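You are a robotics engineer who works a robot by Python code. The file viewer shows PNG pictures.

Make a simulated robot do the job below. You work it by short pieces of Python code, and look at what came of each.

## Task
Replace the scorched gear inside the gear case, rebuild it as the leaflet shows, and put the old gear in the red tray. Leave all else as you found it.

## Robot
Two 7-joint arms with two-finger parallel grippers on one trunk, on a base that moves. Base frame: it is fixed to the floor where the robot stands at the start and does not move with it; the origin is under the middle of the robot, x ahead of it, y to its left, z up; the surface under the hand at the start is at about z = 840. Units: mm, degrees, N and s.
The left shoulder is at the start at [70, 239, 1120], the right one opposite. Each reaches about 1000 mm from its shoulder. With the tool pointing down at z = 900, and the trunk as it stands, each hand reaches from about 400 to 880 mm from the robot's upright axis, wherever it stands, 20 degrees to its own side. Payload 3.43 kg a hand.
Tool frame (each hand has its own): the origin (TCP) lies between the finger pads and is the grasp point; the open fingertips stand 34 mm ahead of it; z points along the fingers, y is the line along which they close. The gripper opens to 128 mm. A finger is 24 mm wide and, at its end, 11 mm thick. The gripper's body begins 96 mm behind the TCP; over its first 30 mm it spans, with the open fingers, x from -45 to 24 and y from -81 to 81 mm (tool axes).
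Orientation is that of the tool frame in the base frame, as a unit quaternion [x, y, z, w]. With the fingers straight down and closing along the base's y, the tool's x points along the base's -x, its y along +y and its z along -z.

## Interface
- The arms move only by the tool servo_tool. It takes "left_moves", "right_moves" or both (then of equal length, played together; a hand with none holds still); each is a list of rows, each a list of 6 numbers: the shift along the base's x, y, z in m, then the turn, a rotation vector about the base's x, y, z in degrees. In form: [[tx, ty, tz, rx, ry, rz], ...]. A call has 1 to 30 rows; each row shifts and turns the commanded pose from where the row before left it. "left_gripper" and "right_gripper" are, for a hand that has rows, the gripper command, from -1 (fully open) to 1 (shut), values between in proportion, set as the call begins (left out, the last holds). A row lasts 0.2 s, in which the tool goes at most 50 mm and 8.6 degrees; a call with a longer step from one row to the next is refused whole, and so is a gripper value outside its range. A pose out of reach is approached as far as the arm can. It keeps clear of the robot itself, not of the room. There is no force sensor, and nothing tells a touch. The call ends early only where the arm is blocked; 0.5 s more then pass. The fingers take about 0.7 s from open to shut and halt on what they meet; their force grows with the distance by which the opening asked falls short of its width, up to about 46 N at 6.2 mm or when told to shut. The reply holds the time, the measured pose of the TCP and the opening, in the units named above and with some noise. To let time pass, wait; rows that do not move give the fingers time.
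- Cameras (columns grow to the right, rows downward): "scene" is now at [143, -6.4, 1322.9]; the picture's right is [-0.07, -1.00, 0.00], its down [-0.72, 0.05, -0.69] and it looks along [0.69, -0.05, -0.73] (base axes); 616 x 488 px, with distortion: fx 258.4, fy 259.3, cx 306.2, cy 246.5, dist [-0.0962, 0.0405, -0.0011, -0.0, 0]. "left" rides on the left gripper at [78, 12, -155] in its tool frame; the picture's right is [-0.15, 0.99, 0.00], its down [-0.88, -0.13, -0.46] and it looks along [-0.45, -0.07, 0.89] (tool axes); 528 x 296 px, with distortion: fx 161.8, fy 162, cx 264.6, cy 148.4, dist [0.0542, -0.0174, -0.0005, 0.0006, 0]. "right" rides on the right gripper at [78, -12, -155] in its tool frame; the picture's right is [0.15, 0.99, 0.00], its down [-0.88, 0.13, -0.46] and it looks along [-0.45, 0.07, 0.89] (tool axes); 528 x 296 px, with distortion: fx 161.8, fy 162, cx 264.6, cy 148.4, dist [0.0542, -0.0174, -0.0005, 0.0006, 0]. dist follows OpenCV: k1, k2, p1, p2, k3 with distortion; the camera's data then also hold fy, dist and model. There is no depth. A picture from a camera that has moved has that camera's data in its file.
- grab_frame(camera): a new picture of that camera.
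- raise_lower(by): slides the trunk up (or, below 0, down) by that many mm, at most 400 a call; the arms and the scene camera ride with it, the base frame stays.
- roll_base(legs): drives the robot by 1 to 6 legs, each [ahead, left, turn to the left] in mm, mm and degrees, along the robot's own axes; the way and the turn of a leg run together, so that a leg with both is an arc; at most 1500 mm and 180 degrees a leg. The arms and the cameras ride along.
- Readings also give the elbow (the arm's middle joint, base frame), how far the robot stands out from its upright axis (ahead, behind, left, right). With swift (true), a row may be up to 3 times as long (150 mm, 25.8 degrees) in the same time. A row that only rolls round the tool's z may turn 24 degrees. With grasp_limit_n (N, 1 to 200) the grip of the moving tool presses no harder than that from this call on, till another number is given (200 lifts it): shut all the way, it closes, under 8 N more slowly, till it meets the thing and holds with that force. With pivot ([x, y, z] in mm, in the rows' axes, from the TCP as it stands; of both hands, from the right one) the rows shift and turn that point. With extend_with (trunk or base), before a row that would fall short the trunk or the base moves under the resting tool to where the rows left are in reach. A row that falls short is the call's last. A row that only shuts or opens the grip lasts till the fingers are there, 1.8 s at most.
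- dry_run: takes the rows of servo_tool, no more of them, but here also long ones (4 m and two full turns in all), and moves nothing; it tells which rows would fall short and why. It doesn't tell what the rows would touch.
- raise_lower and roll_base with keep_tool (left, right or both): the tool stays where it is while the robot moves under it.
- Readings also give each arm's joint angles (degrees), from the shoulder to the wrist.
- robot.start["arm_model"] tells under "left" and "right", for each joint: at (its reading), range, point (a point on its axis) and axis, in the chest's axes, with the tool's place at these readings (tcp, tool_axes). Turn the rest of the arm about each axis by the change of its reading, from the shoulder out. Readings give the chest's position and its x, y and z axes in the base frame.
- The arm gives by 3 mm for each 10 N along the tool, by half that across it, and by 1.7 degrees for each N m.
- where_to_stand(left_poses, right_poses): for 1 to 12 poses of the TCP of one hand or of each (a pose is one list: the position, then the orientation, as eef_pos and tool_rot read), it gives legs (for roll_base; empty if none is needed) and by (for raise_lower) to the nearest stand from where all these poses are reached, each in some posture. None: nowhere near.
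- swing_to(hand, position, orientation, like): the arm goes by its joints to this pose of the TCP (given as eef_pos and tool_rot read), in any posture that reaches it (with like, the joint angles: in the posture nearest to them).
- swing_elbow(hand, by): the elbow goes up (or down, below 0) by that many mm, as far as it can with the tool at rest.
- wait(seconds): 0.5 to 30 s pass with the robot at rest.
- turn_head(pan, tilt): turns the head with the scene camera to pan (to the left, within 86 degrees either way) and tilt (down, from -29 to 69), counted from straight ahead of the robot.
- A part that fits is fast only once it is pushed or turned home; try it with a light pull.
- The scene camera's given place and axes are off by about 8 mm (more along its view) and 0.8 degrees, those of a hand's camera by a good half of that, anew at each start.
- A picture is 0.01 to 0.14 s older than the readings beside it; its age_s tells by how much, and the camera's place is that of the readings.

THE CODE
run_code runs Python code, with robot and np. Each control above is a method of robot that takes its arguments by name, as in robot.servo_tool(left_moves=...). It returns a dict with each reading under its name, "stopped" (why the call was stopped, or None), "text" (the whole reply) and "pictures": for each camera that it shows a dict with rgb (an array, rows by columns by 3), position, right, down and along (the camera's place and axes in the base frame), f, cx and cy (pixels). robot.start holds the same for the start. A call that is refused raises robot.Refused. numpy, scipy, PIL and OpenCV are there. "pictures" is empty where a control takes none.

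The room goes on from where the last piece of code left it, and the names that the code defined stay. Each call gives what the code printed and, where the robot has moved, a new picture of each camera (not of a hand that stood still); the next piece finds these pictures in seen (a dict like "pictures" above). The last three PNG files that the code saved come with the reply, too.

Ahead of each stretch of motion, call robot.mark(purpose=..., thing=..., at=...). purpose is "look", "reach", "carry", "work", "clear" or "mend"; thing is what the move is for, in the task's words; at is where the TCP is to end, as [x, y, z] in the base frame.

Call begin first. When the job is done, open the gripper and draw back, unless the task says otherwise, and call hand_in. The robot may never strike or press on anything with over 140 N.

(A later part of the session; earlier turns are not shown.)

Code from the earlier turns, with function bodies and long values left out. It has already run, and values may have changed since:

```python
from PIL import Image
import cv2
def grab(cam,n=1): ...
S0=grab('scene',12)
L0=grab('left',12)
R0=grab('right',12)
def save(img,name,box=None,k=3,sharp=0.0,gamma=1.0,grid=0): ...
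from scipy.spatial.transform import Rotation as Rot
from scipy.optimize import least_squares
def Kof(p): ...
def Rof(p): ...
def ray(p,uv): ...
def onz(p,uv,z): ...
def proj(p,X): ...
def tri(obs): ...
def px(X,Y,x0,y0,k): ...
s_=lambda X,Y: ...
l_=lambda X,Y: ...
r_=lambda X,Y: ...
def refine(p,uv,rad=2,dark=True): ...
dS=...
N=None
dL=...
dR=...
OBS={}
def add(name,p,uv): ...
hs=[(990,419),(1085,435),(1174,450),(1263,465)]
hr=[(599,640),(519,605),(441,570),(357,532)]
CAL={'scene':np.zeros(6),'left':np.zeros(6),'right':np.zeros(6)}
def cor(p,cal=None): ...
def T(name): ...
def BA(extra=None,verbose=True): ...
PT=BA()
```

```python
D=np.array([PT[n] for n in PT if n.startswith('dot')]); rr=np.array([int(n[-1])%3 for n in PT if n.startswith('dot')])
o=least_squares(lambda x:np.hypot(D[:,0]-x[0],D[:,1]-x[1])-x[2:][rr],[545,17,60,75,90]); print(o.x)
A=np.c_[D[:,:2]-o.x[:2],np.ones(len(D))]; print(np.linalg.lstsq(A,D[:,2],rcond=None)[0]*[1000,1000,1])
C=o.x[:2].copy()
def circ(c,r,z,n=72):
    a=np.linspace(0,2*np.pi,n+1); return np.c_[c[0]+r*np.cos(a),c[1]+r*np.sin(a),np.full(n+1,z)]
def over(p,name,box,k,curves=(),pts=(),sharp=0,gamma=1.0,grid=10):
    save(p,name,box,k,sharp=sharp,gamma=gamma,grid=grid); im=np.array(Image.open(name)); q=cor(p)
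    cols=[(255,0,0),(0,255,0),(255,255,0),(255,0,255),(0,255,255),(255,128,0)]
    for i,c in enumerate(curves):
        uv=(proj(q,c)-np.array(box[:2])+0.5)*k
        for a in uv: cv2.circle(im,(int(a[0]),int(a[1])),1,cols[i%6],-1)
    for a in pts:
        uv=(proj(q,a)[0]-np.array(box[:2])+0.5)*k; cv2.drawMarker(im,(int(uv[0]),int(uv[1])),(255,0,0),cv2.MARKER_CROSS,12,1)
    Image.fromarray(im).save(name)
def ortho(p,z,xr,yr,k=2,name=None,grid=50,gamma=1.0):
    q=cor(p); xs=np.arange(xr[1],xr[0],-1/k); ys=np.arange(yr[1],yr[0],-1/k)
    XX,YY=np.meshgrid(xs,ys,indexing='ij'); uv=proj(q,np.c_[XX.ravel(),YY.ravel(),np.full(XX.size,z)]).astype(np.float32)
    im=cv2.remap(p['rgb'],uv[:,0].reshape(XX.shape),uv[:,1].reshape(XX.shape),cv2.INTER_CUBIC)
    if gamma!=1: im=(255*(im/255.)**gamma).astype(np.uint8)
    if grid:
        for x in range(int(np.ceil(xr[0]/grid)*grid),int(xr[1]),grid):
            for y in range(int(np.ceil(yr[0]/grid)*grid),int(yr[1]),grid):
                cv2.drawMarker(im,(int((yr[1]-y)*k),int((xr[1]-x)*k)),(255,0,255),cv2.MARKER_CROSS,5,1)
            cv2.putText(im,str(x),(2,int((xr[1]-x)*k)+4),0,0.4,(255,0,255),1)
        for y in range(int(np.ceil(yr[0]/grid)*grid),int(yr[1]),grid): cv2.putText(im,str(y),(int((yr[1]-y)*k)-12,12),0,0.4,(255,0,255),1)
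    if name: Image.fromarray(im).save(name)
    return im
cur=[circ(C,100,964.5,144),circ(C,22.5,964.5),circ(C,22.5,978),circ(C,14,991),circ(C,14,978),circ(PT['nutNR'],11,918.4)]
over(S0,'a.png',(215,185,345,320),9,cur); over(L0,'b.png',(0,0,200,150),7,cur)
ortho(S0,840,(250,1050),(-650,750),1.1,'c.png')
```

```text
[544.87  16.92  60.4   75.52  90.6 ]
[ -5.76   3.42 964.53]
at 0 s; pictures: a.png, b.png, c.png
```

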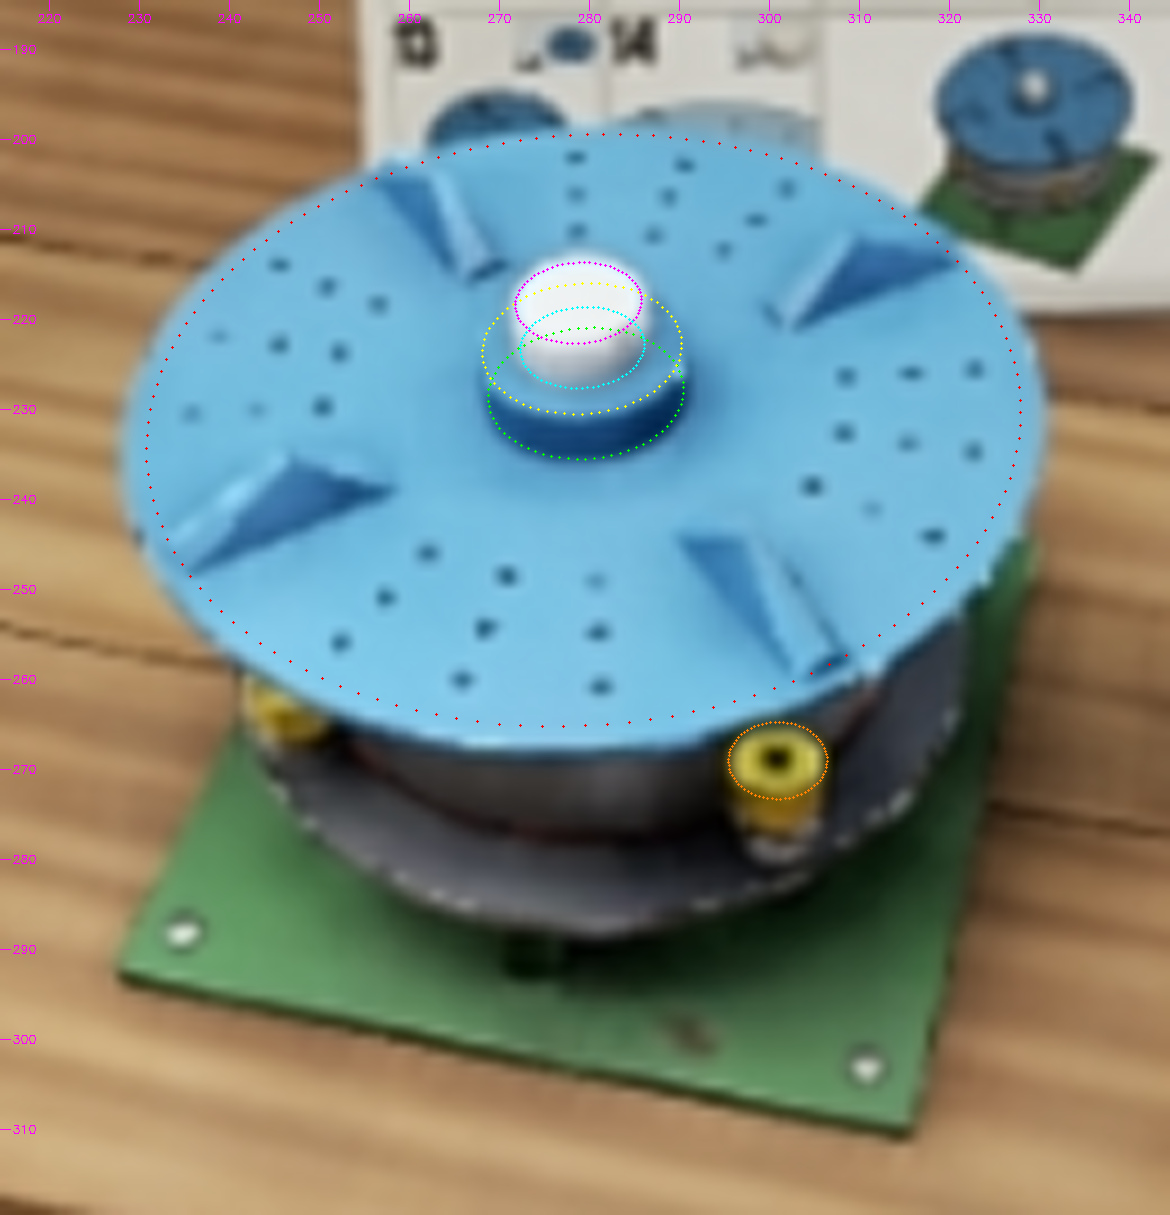

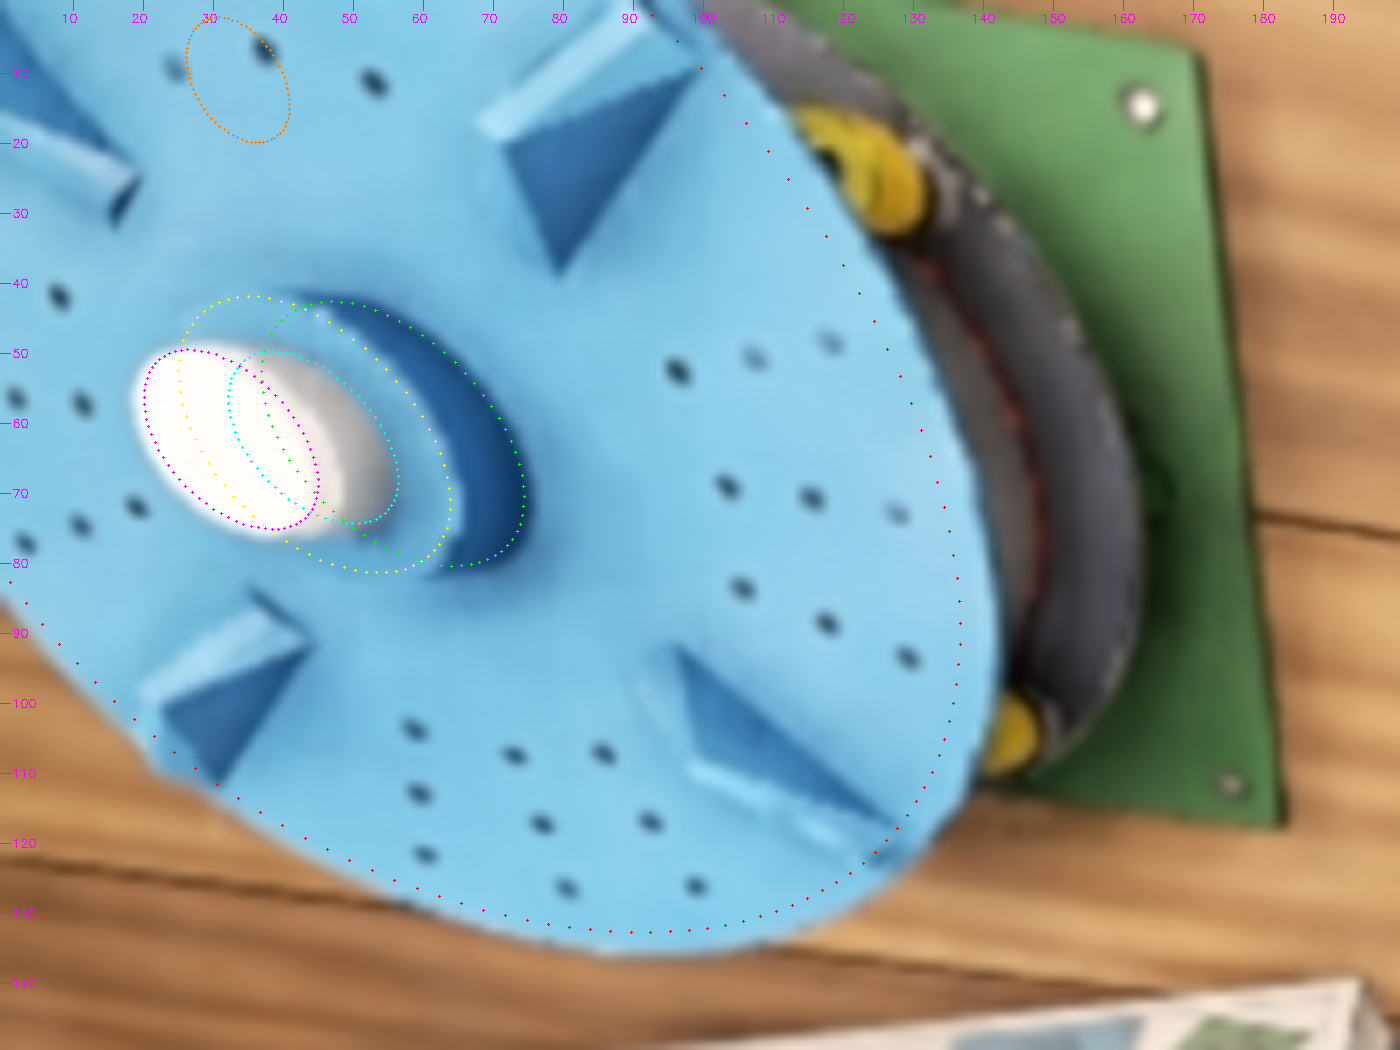

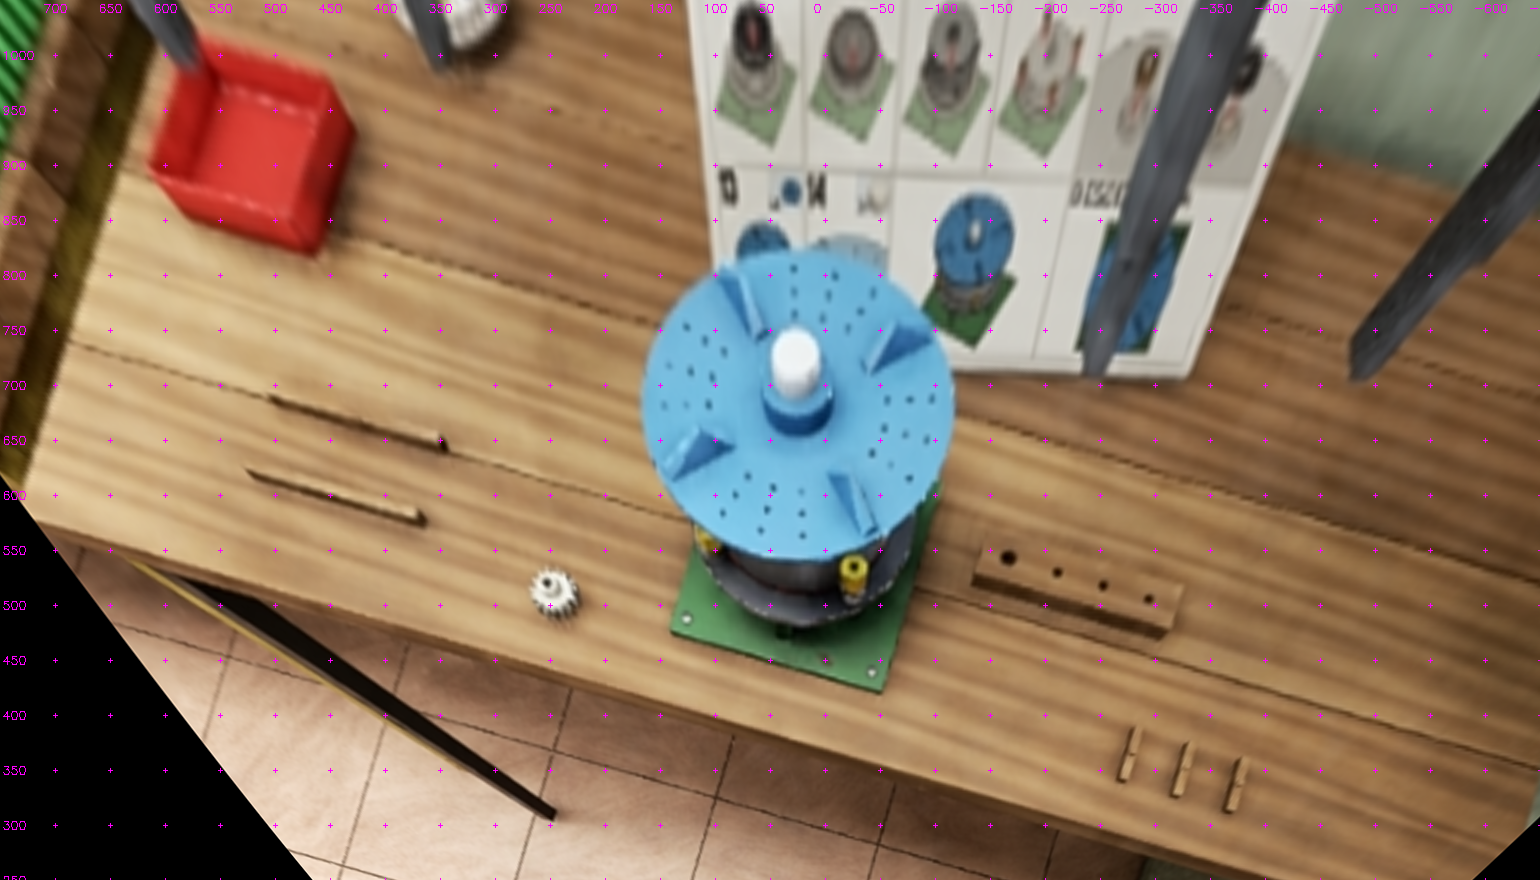

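```python
l2=lambda X,Y:np.array([527-(280+X/6-0.5),295-(Y/6-0.5)])
s9=lambda X,Y:px(X,Y,245,100,9)
BR=tri([(cor(S0),s9(1397,1068)),(cor(L0),l2(1295,832))]); print(BR)
BL=onz(cor(L0),l2(328,935),BR[0][2]); print(BL)
m=tri([(cor(S0),s9(775,482)),(cor(L0),l2(1068,410))]); print(m)
m2=tri([(cor(S0),s9(778,178)),(cor(L0),l2(1222,65))]); print(m2)
ex=(BR[0]-BL); W=np.linalg.norm(ex); ex/=W
ey=m2[0]-BL; ey-=ex*(ey@ex); ey/=np.linalg.norm(ey); nn=np.cross(ex,ey); print(W,ex,ey,nn)
o,d=ray(cor(S0),s9(57,62)); TL=o+d*((BL-o)@nn)/(d@nn); print(TL,(TL-BL)@ex,(TL-BL)@ey)
def leaf(p,name,ur=(0,420),vr=(0,310),k=3.5,sharp=0.8):
    us=np.arange(ur[0],ur[1],1/k); vs=np.arange(vr[1],vr[0],-1/k); U,V=np.meshgrid(us,vs)
    X=BL+U.ravel()[:,None]*ex+V.ravel()[:,None]*ey; uv=proj(cor(p),X).astype(np.float32)
    im=cv2.remap(p['rgb'],uv[:,0].reshape(U.shape),uv[:,1].reshape(U.shape),cv2.INTER_CUBIC).astype(np.float32)
    im=im+sharp*(im-cv2.GaussianBlur(im,(0,0),k*1.5))
    Image.fromarray(np.clip(im,0,255).astype(np.uint8)).save(name)
leaf(L0,'a.png',(0,400),(0,260),3.8)
save(L0,'b.png',(180,100,480,230),5,grid=10)
save(R0,'c.png',(100,100,400,230),5,grid=10)
```

```text
(array([ 708.71, -329.85,  840.27]), [array([ 0.1, -0.2]), array([ 0.2, -0.2])])
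[724.26  88.87 840.27]
(array([ 810.34, -123.92,  994.97]), [array([-0.1,  0.4]), array([-0.5,  0.6])])
(array([ 858.55, -126.33, 1069.82]), [array([-0. ,  0.1]), array([-0.2,  0.3])])
419.0110494376079 [-0.04 -1.    0.  ] [ 0.53 -0.02  0.85] [-0.85  0.03  0.53]
[ 884.38   87.27 1098.68] -4.341390190826431 303.967011463222
at 0 s; pictures: a.png, b.png, c.png
```

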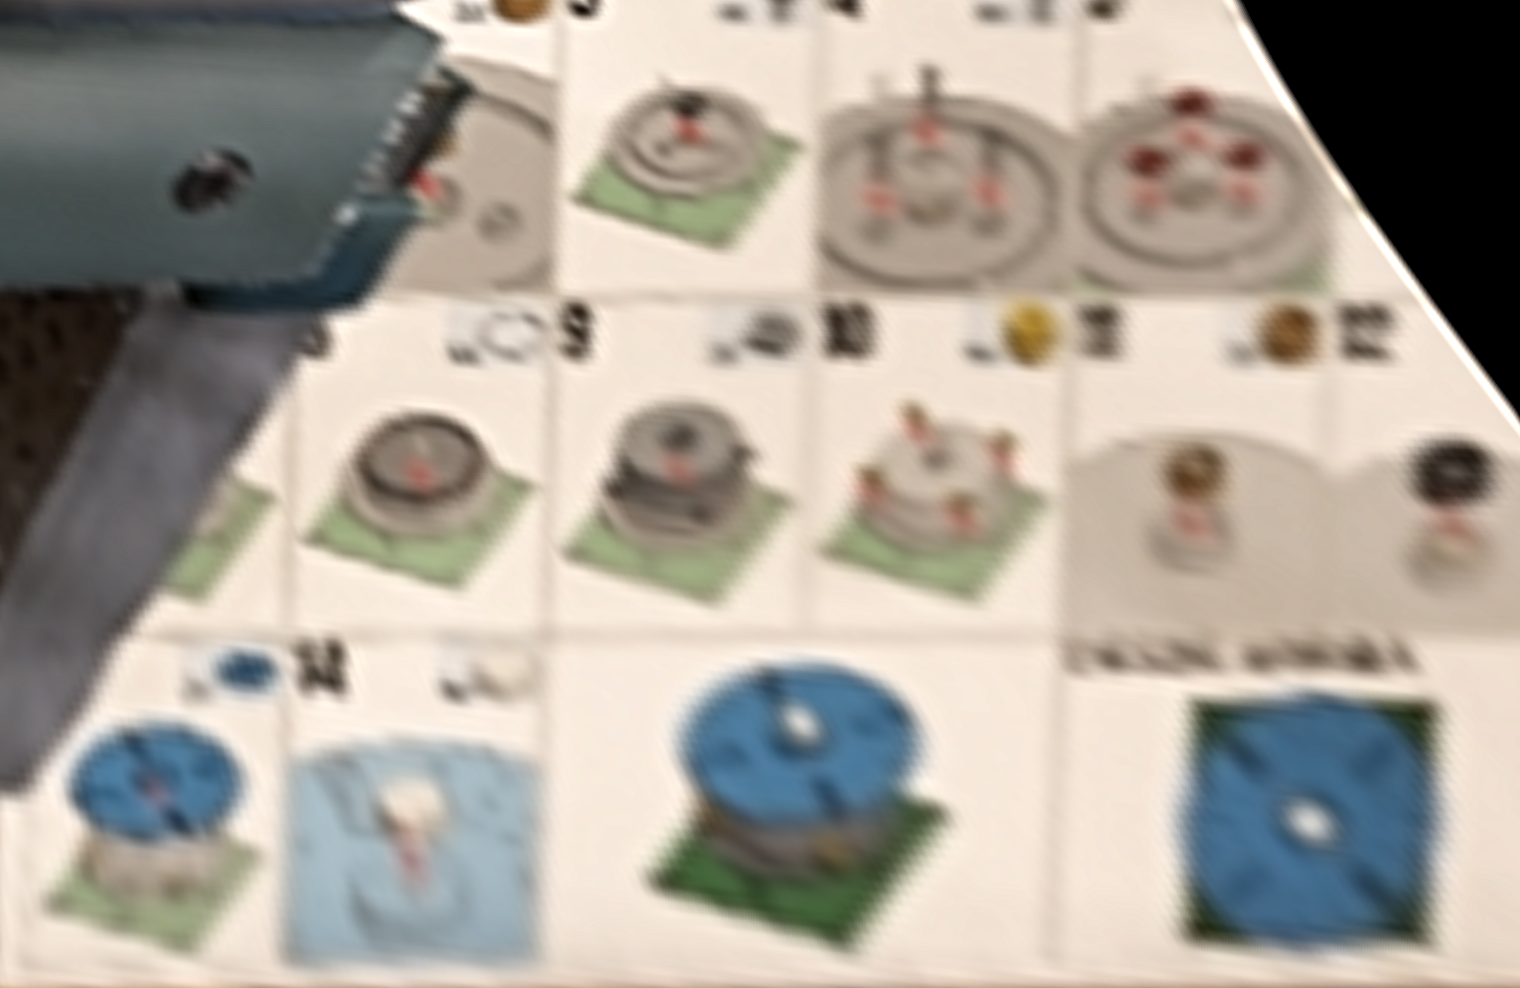

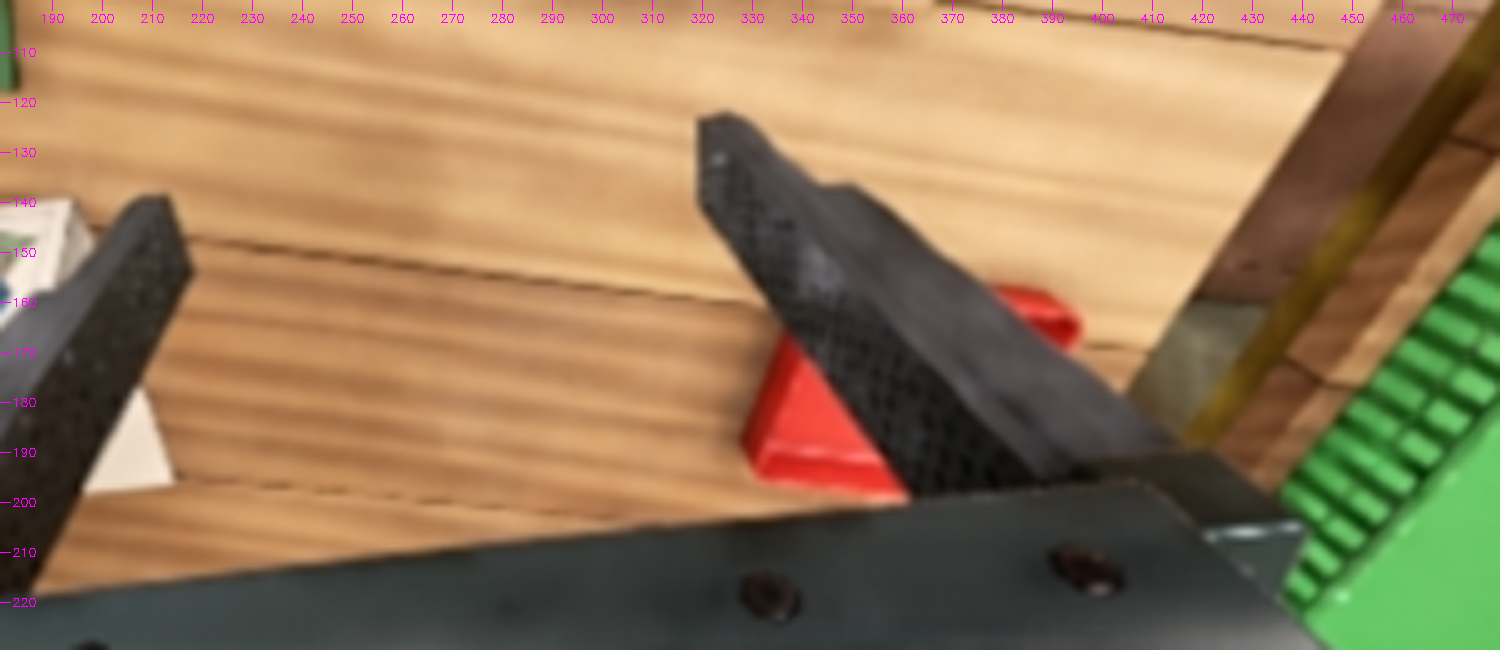

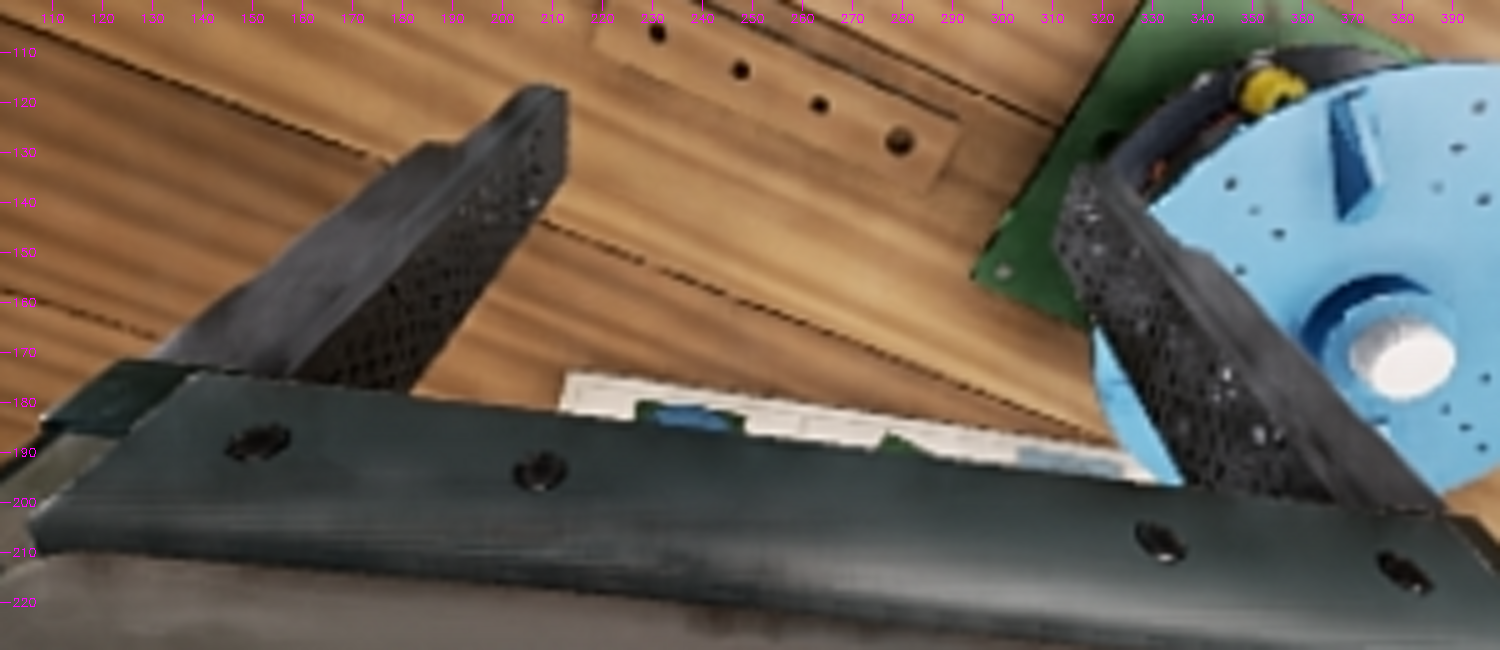

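```python
def state(n=1):
    rs=[robot.grab_frame(camera='left') for i in range(n)]
    return rs
rs=state(8); print(rs[0].keys())
for k in ('left_eef_pos','right_eef_pos','left_tool_rot','right_opening'):
    if k in rs[0]: print(k,np.array([r[k] for r in rs]).T)
print(np.array([r['pictures']['left']['position'] for r in rs]).T)
def pose(r,h): return np.array(r[h+'_eef_pos'],float),Rot.from_quat(r[h+'_tool_rot']).as_matrix()
for p,h in ((L0,'left'),(R0,'right')):
    t,R=pose(robot.start,h); print(R.T@(p['position']-t),R.T@Rof(p))
    cur=[]
    for sy in (-1,1):
        q=np.array([[12,64,-40],[12,64,34],[-12,64,34],[-12,64,-40]],float)*[1,sy,1]
        c=np.concatenate([np.linspace(q[i],q[i+1],25) for i in range(3)]); cur.append(t+c@R.T)
        q=np.array([[12,64,34],[12,75,34]],float)*[1,sy,1]; cur.append(t+np.linspace(q[0],q[1],8)@R.T)
    over(p,h+'.png',(185,105,345,175),10,cur)
```

```text
dict_keys(['stopped', 'text', 'taken', 'pictures'])
[[ 587.7  587.7  587.7  587.7  587.7  587.7  587.7  587.7]
 [ 290.5  290.5  290.5  290.5  290.5  290.5  290.5  290.5]
 [1220.7 1220.7 1220.7 1220.7 1220.7 1220.7 1220.7 1220.7]]
[  76.69   11.75 -156.25] [[-0.15 -0.88 -0.45]
 [ 0.99 -0.13 -0.07]
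 [-0.   -0.46  0.89]]
[  78.21  -12.2  -155.34] [[ 0.15 -0.88 -0.45]
 [ 0.99  0.13  0.07]
 [-0.   -0.46  0.89]]
at 0 s; pictures: left.png, right.png
```

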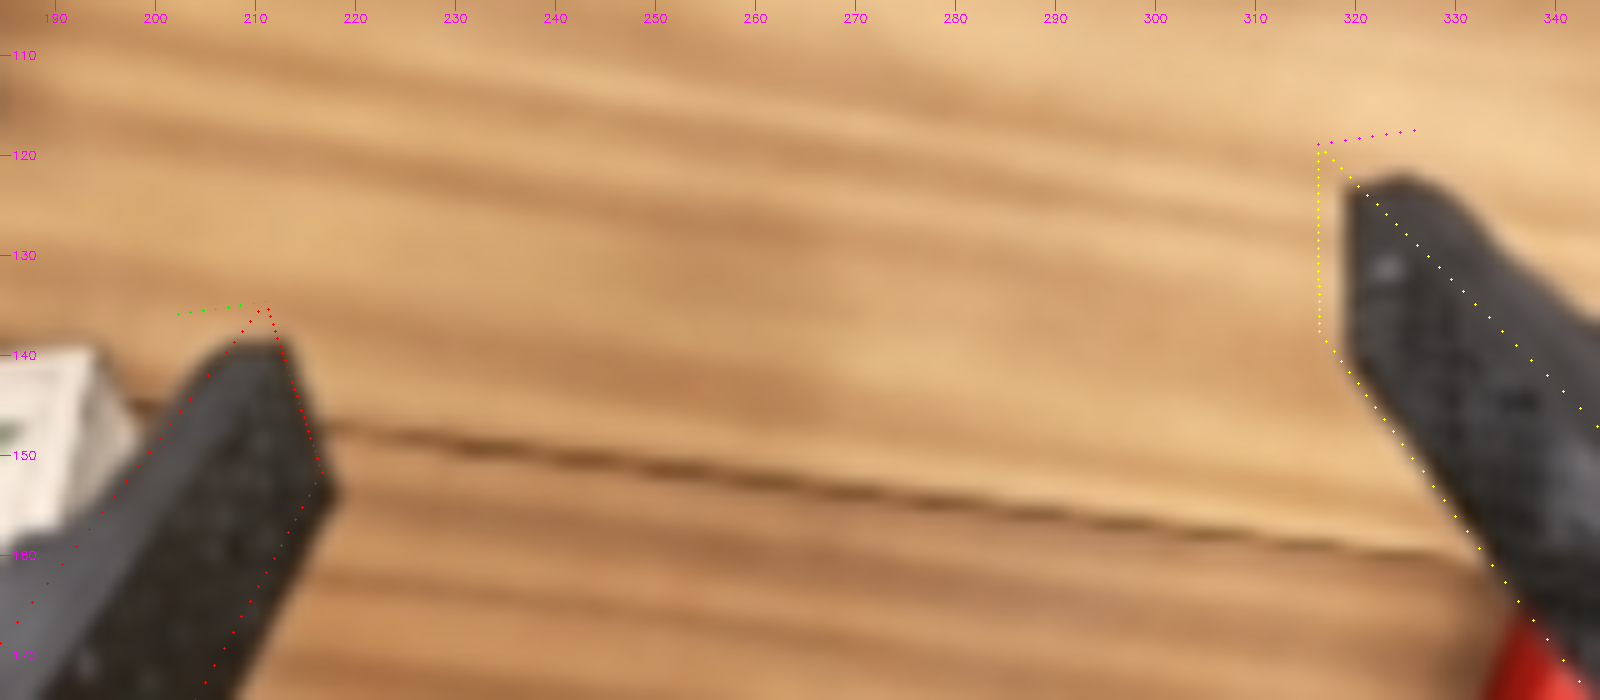

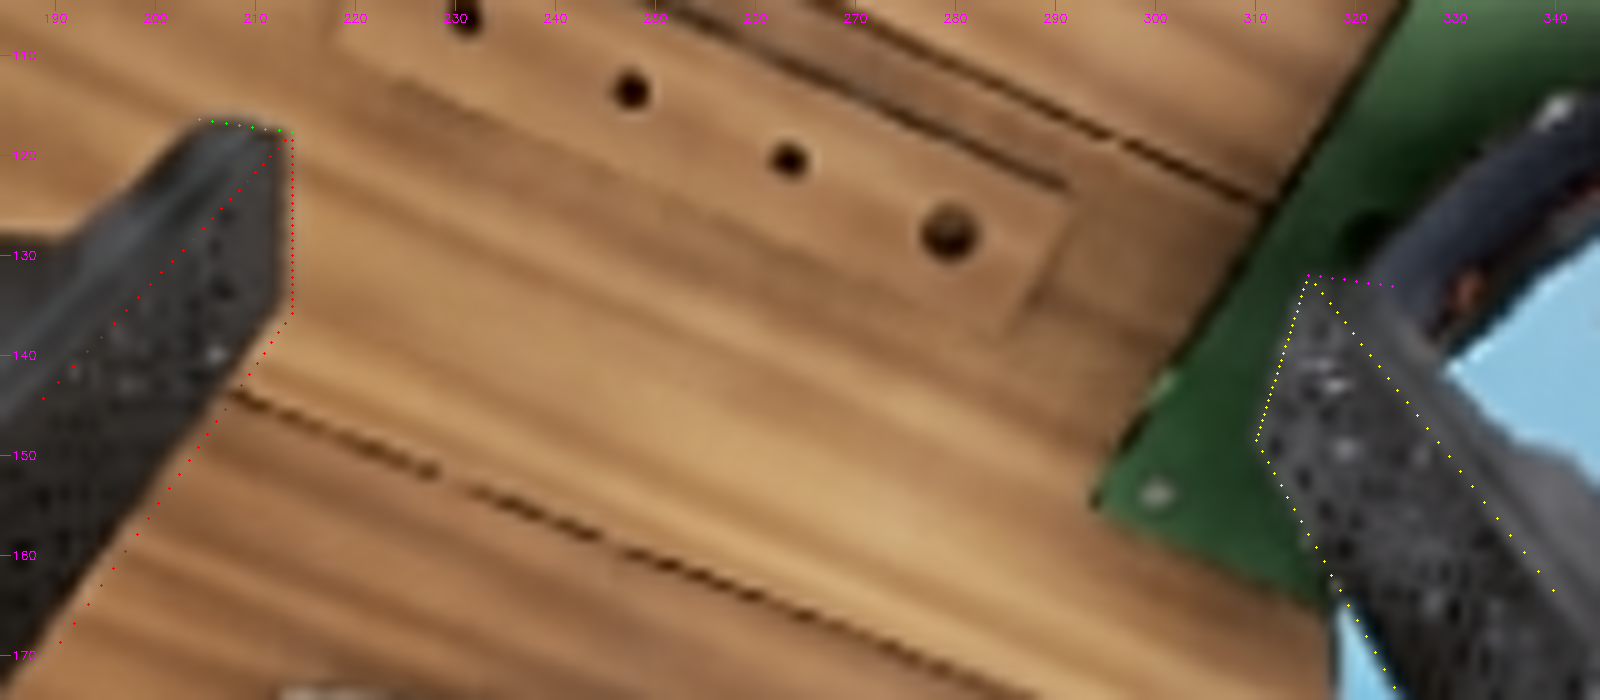

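```python
MOUNT={}
for p,h,sy in ((L0,'left',1),(R0,'right',-1)):
    t,R=pose(robot.start,h); M=R.T@Rof(p); MOUNT[h]=[np.array([78.,12*sy,-155]),M]
# mirror-average the two nominal mounts
F=np.diag([1,-1,1.]); G=np.diag([-1,1,1.])
Mm=MOUNT['left'][1]+F@MOUNT['right'][1]@G; u,_,vt=np.linalg.svd(Mm); Mm=u@vt
MOUNT['left'][1]=Mm; MOUNT['right'][1]=F@Mm@G
print(np.round(Mm,4).tolist())
def toolcam(h):
    p=dict(L0 if h=='left' else R0); p['position']=MOUNT[h][0]; p['right'],p['down'],p['along']=MOUNT[h][1].T; return p
TIP={'left':[((11,64,34),(319.0,122.8)),((-11,64,34),(319.0,140.0)),((11,-64,34),(213.5,138.6)),((-11,-64,34),(218.4,153.8))],
'right':[((11,-64,34),(212.8,117.6)),((-11,-64,34),(212.6,135.0)),((11,64,34),(315,132.5)),((-11,64,34),(310,148.5))]}
TC={h:toolcam(h) for h in TIP}
def extra(X,cal):
    r=[]
    for h in TIP: r+=list(((proj(cor(TC[h],cal),[a for a,b in TIP[h]])-np.array([b for a,b in TIP[h]]))/0.5).ravel())
    z=np.array([X[n][2] for n in X if n.startswith('dot')]); r+=list((z-z.mean())/0.4)
    r.append((X['sNL'][2]-X['sNR'][2])/0.4)
    return r
PT=BA(extra); print(np.array(extra(PT,CAL))[:16]*0.5)
def disc_fit():
    D=np.array([PT[n] for n in PT if n.startswith('dot')]); rr=np.array([int(n[-1])%3 for n in PT if n.startswith('dot')])
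    o=least_squares(lambda x:np.hypot(D[:,0]-x[0],D[:,1]-x[1])-x[2:][rr],[545,17,60,75,90]); return o.x,D[:,2].mean()
print(disc_fit())
for n in PT:
    if not n.startswith('dot'): print(n,PT[n])

R0m=Rot.from_quat([0,1,0,0]).as_matrix()
def ori(yaw=0,tilt=0):
    return Rot.from_euler('z',yaw,degrees=True).as_matrix()@Rot.from_euler('y',-tilt,degrees=True).as_matrix()@R0m
CMD={h:list(pose(robot.start,h)) for h in ('left','right')}
LAST=robot.start
from scipy.spatial.transform import Slerp
def rows_for(h,way,vmax=42,wmax=8.0,rollmax=20,start=None):
    """way: list of (pos, R or None[, step]) ; straight legs cut into rows"""
    p,R=start or CMD[h]; rows=[]
    for w in way:
        q=np.array(w[0],float); Q=R if w[1] is None else w[1]; v=w[2] if len(w)>2 else vmax
        rv=Rot.from_matrix(Q@R.T).as_rotvec(degrees=True); d=np.linalg.norm(q-p); a=np.linalg.norm(rv)
        pure=d<1e-6 and a>0 and abs(rv@R[:,2])/a>0.9999
        n=max(1,int(np.ceil(d/v-1e-9)),int(np.ceil(a/(rollmax if pure else wmax)-1e-9)))
        rows+=[list((q-p)/n/1000)+list(rv/n)]*n; p,R=q,Q
    return rows,p,R
def report(r,hs=('left','right')):
    for h in hs:
        t,R=pose(r,h); e=Rot.from_matrix(R@CMD[h][1].T).as_rotvec(degrees=True)
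        print(h,'at',t,'err',t-CMD[h][0],'rot err',e,'open',r[h+'_opening'],'J',np.round(r[h+'_joint angles']).astype(int).tolist(),'stop',r['stopped'],'t',r['time'])
def gval(w): return float(np.clip(1-2*w/128.,-1,1))
def go(h,way,w=None,quiet=False,**kw):
    global LAST
    rk={k:kw.pop(k) for k in ('vmax','wmax','rollmax') if k in kw}
    rows,p,R=rows_for(h,way,**rk)
    a={}
    if w is not None: a[h+'_gripper']=gval(w)
    for i in range(0,len(rows),30):
        r=robot.servo_tool(**{h+'_moves':rows[i:i+30]},**a,**kw); LAST=r
        if r['stopped']: print(r['text']); break
    CMD[h]=[p,R]
    if not quiet: report(r,(h,))
    return r
def dry(h,way,**k):
    rows,p,R=rows_for(h,way,**k); r=robot.dry_run(**{h+'_moves':rows[:30]}); print(len(rows),r['text'])
dry('right',[((545,17,1045),ori(0))])
dry('right',[((545,17,1045),ori(60)),((545,17,1014),None),((545,17,1060),None),((620,-130,1000),ori(80))])
```

```text
[[-0.146, -0.8803, -0.4514], [0.9893, -0.13, -0.0664], [-0.0003, -0.4563, 0.8898]]
rms 0.33000205413921496 {'scene': array([ 0.75,  1.58,  2.46,  0.83,  0.25, -0.78]), 'left': array([-2.45, -4.46,  4.13,  0.04, -0.06,  0.24]), 'right': array([ 0.1 ,  1.78, -2.48, -0.2 ,  0.44, -0.14])}
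[ 0.05  0.19 -0.02 -0.   -0.14 -0.42  0.01 -0.08 -0.09  0.44  0.06 -0.24 -0.07  0.33  0.03 -0.4 ]
(array([543.69,  16.06,  59.95,  74.91,  89.88]), np.float64(965.4815923720716))
sNL [483.88 122.8  845.74]
sNR [436.59 -42.92 845.73]
gear [506.07 241.   858.61]
cap [543.72  16.38 991.6 ]
nutNR [470.89 -23.88 919.41]
h0 [ 535.81 -162.82  851.52]
h1 [ 520.88 -205.72  853.71]
h2 [ 509.33 -245.86  854.  ]
h3 [ 497.7  -286.22  853.6 ]
6 every row is in reach
16 right hand would fall short: row 14, 15, 16 (row 14: joint 6, 7 at its end (1 is at the shoulder); short by 15.0 mm and 2.0 degrees; another posture of the arm reaches the last pose; with extend_with the robot looks for a place from which the rows are in reach)
at 0 s; pictures: scene
```

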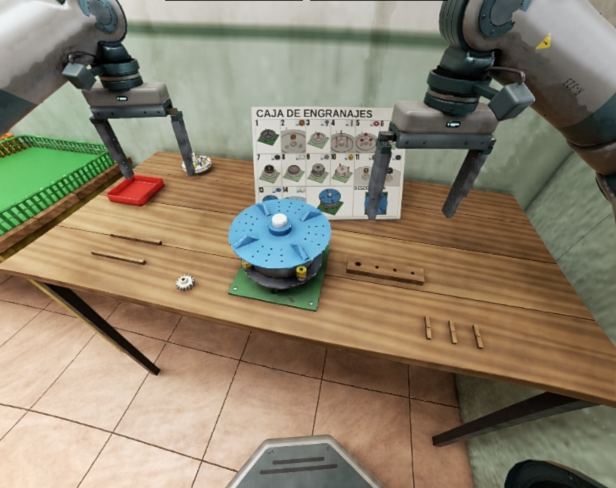

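```python
C=np.array([543.7,16.1])
dry('right',[((C[0],C[1],1045),ori(50)),((C[0],C[1],1014),None),((C[0],C[1],1050),None),((610,-110,1030),None),((610,-210,878),None)])
robot.mark(purpose='reach',thing='white cap of the gear case',at=[C[0],C[1],1015])
r=go('right',[((C[0],C[1],1045),ori(50))],w=56)
def look(cam,n=6):
    p=grab(cam,n); p['cam']=cam; return p
def toolpose(p):
    h=p['cam']; R=Rof(p)@MOUNT[h][1].T; return np.array(p['position'])-R@MOUNT[h][0],R
R1=look('right'); S1=look('scene')
print(toolpose(R1)[0],r['text'])
cur=[circ(C,105,965.5,144),circ(C,23.5,965.5),circ(C,23.5,978),circ(C,15.5,991.6),circ(C,15.5,978)]
over(R1,'a.png',(130,0,400,200),5.5,cur,[PT[n] for n in PT if n.startswith('dot')])
save(S1,'b.png',(200,60,460,320),5)
```

```text
18 every row is in reach
right at [ 541.5   16.4 1044.8] err [-2.2  0.3 -0.2] rot err [0.06 0.15 0.05] open 56.0 J [103, 14, -81, 98, -76, 100, -144] stop None t 2.1
[ 541.74   16.68 1045.5 ] time: 2.1
left_eef_pos: [664.1, 279.4, 1064.5]
left_tool_rot: [0.0, 1.0, 0.0, -0.001]
left_opening: 128.1
left_joint angles: [94.4, 37.4, -67.3, 82.9, 90.4, -115.5, 46.4]
left_elbow: [428.4, 476.7, 1158.4]
right_eef_pos: [541.5, 16.4, 1044.8]
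right_tool_rot: [-0.423, 0.906, 0.001, -0.001]
right_opening: 56.0
right_joint angles: [102.9, 14.0, -81.4, 97.7, -75.9, 99.7, -144.2]
right_elbow: [481.3, -312.5, 1216.4]
right joints allow a turn about the tool's z of: [360.0, -30.0]
trunk travel left (down, up): [-600.0, 340.0]
robot x, y, heading: [1.4, -0.7, -0.0]
stands out: [724.0, 299.0, 562.0, 375.0]
chest position: [5.8, 0.3, 1117.7]
chest axes: [[1.0, -0.0001, -0.0046], [0.0001, 1.0, -0.0006], [0.0046, 0.0006, 1.0]]
head pan, tilt: [-4.2, 46.3]
at 2 s; pictures: scene, right, a.png, b.png
```

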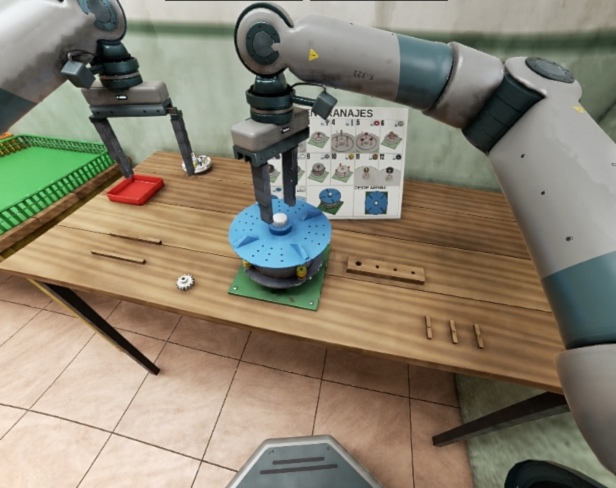

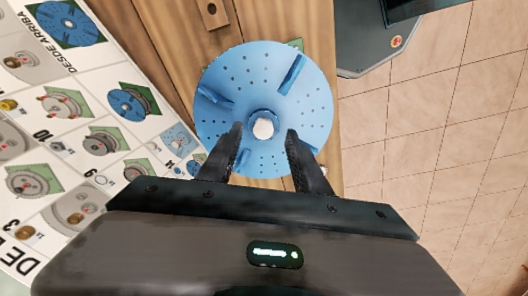

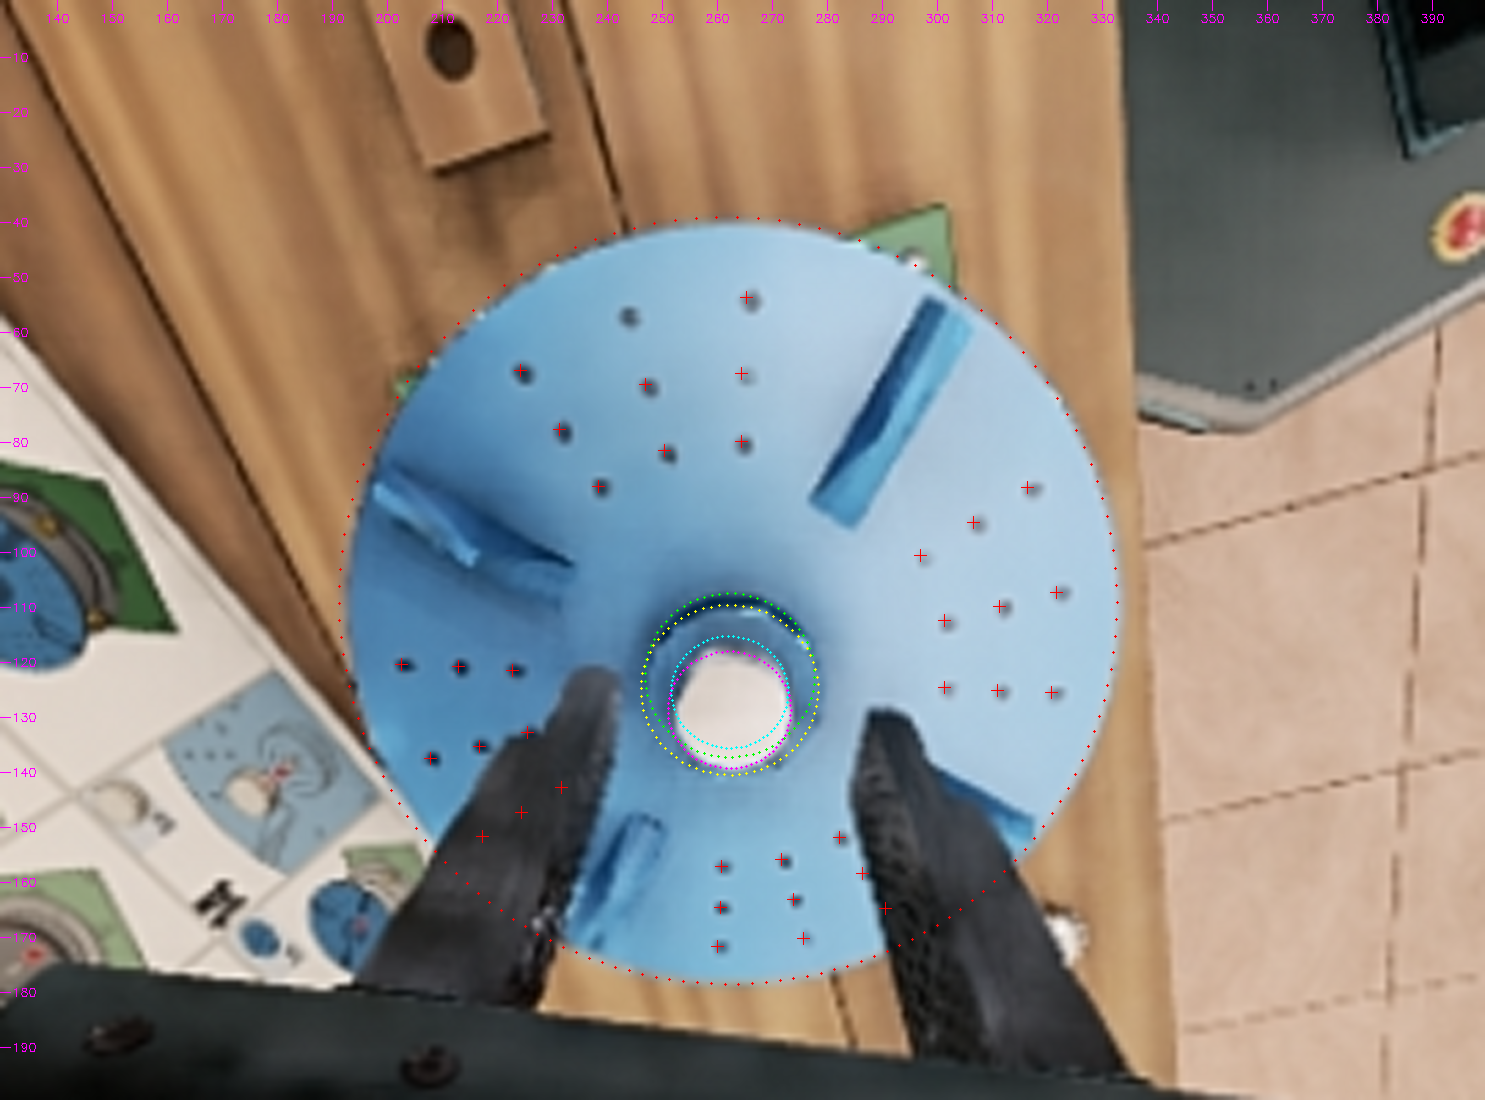

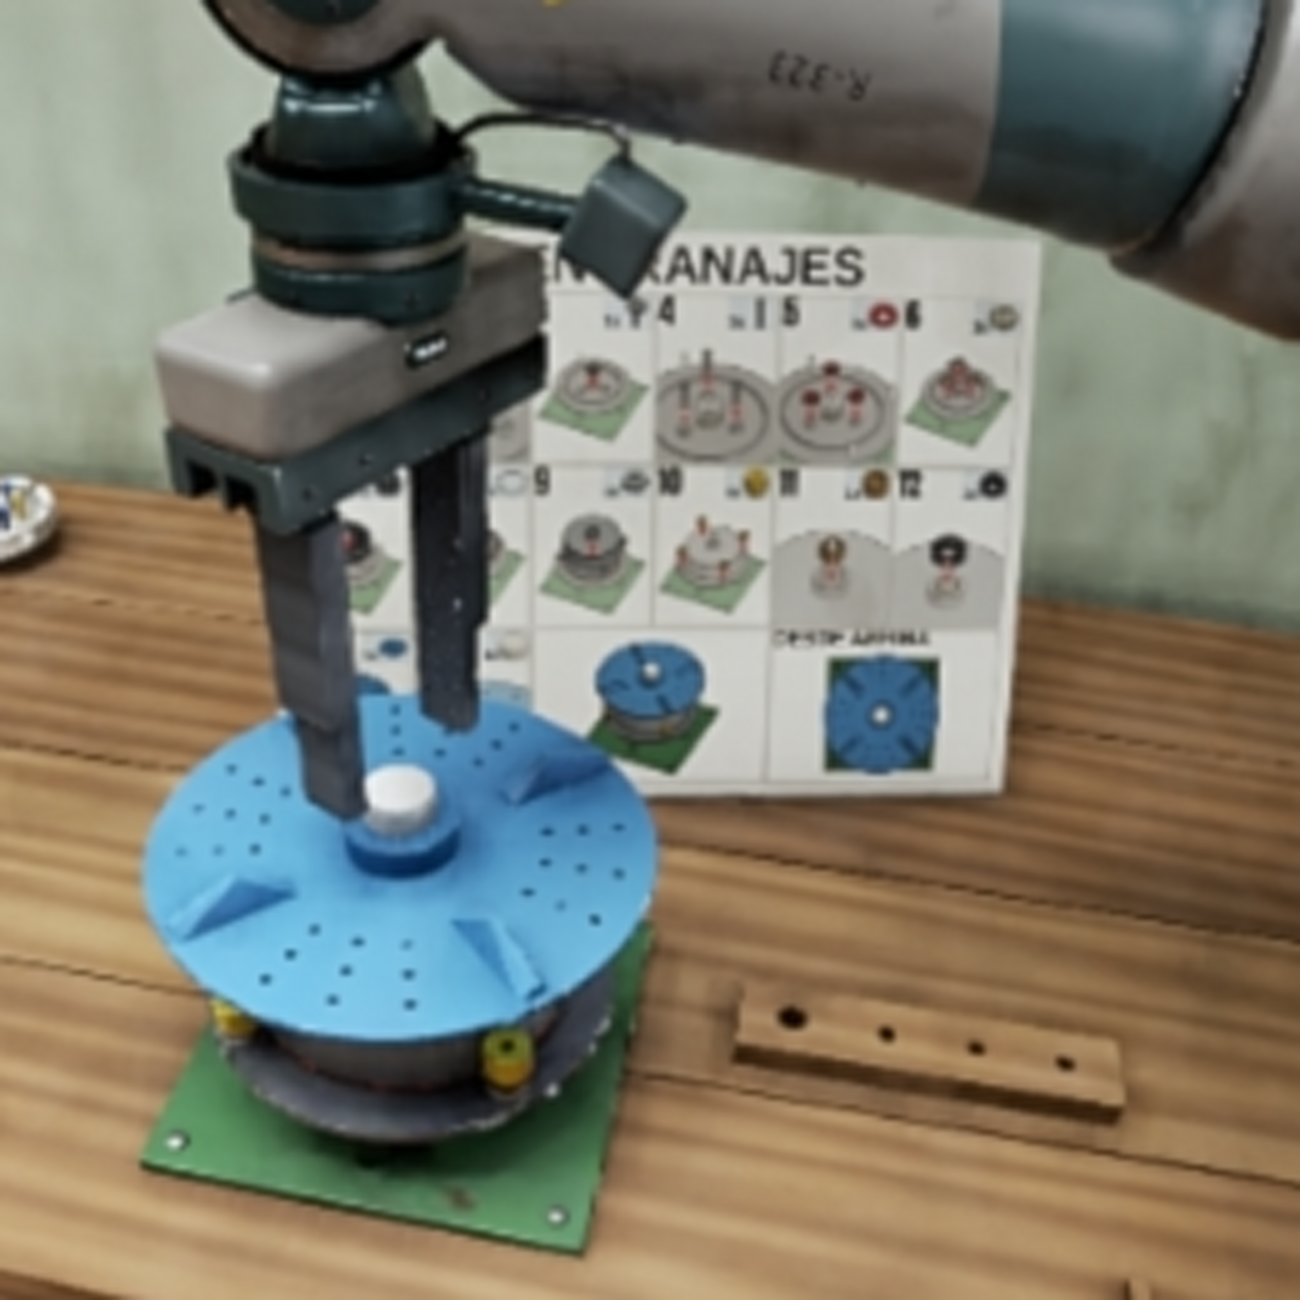

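```python
leaf(R1,'a.png',(50,360),(10,190),5,0.6)
save(np.rot90(R1['rgb'][60:260,0:220],2).copy(),'b.png',None,6,sharp=0.5)
def autodots(p,skip=()):
    n=0
    for k in [k for k in PT if k.startswith('dot') and k not in skip]:
        uv=proj(cor(p),PT[k])[0]
        if not(4<uv[0]<p['rgb'].shape[1]-5 and 4<uv[1]<p['rgb'].shape[0]-5): continue
        w=p['f32'][int(round(uv[1]))-3:int(round(uv[1]))+4,int(round(uv[0]))-3:int(round(uv[0]))+4]
        ring=np.concatenate([w[0],w[-1],w[:,0],w[:,-1]])
        if (ring[:,2]-ring[:,0]).min()<25 or ring.mean(1).std()>9: continue
        u2=refine(p,refine(p,uv,2),2)
        if np.linalg.norm(u2-uv)<1.6: add(k,p,u2); n+=1
    return n
print(autodots(R1))
add('h0',R1,px(450,48,130,0,5.5))
PT=BA(extra); print(disc_fit()); print(PT['cap'],PT['gear'],PT['h0'],PT['sNL'])
```

```text
27
rms 0.3931861481636614 {'scene': array([-0.24,  2.04,  0.56,  0.87,  0.33, -0.81]), 'left': array([-2.33, -4.35,  3.42,  0.12, -0.08,  0.29]), 'right': array([-0.56,  1.66, -3.67, -0.16,  0.56, -0.16])}
(array([542.82,  16.45,  59.98,  75.01,  90.02]), np.float64(966.2123883972038))
[542.99  16.71 992.3 ] [505.18 241.46 859.51] [ 532.92 -162.88  854.94] [483.   123.1  846.35]
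at 2 s; pictures: a.png, b.png
```

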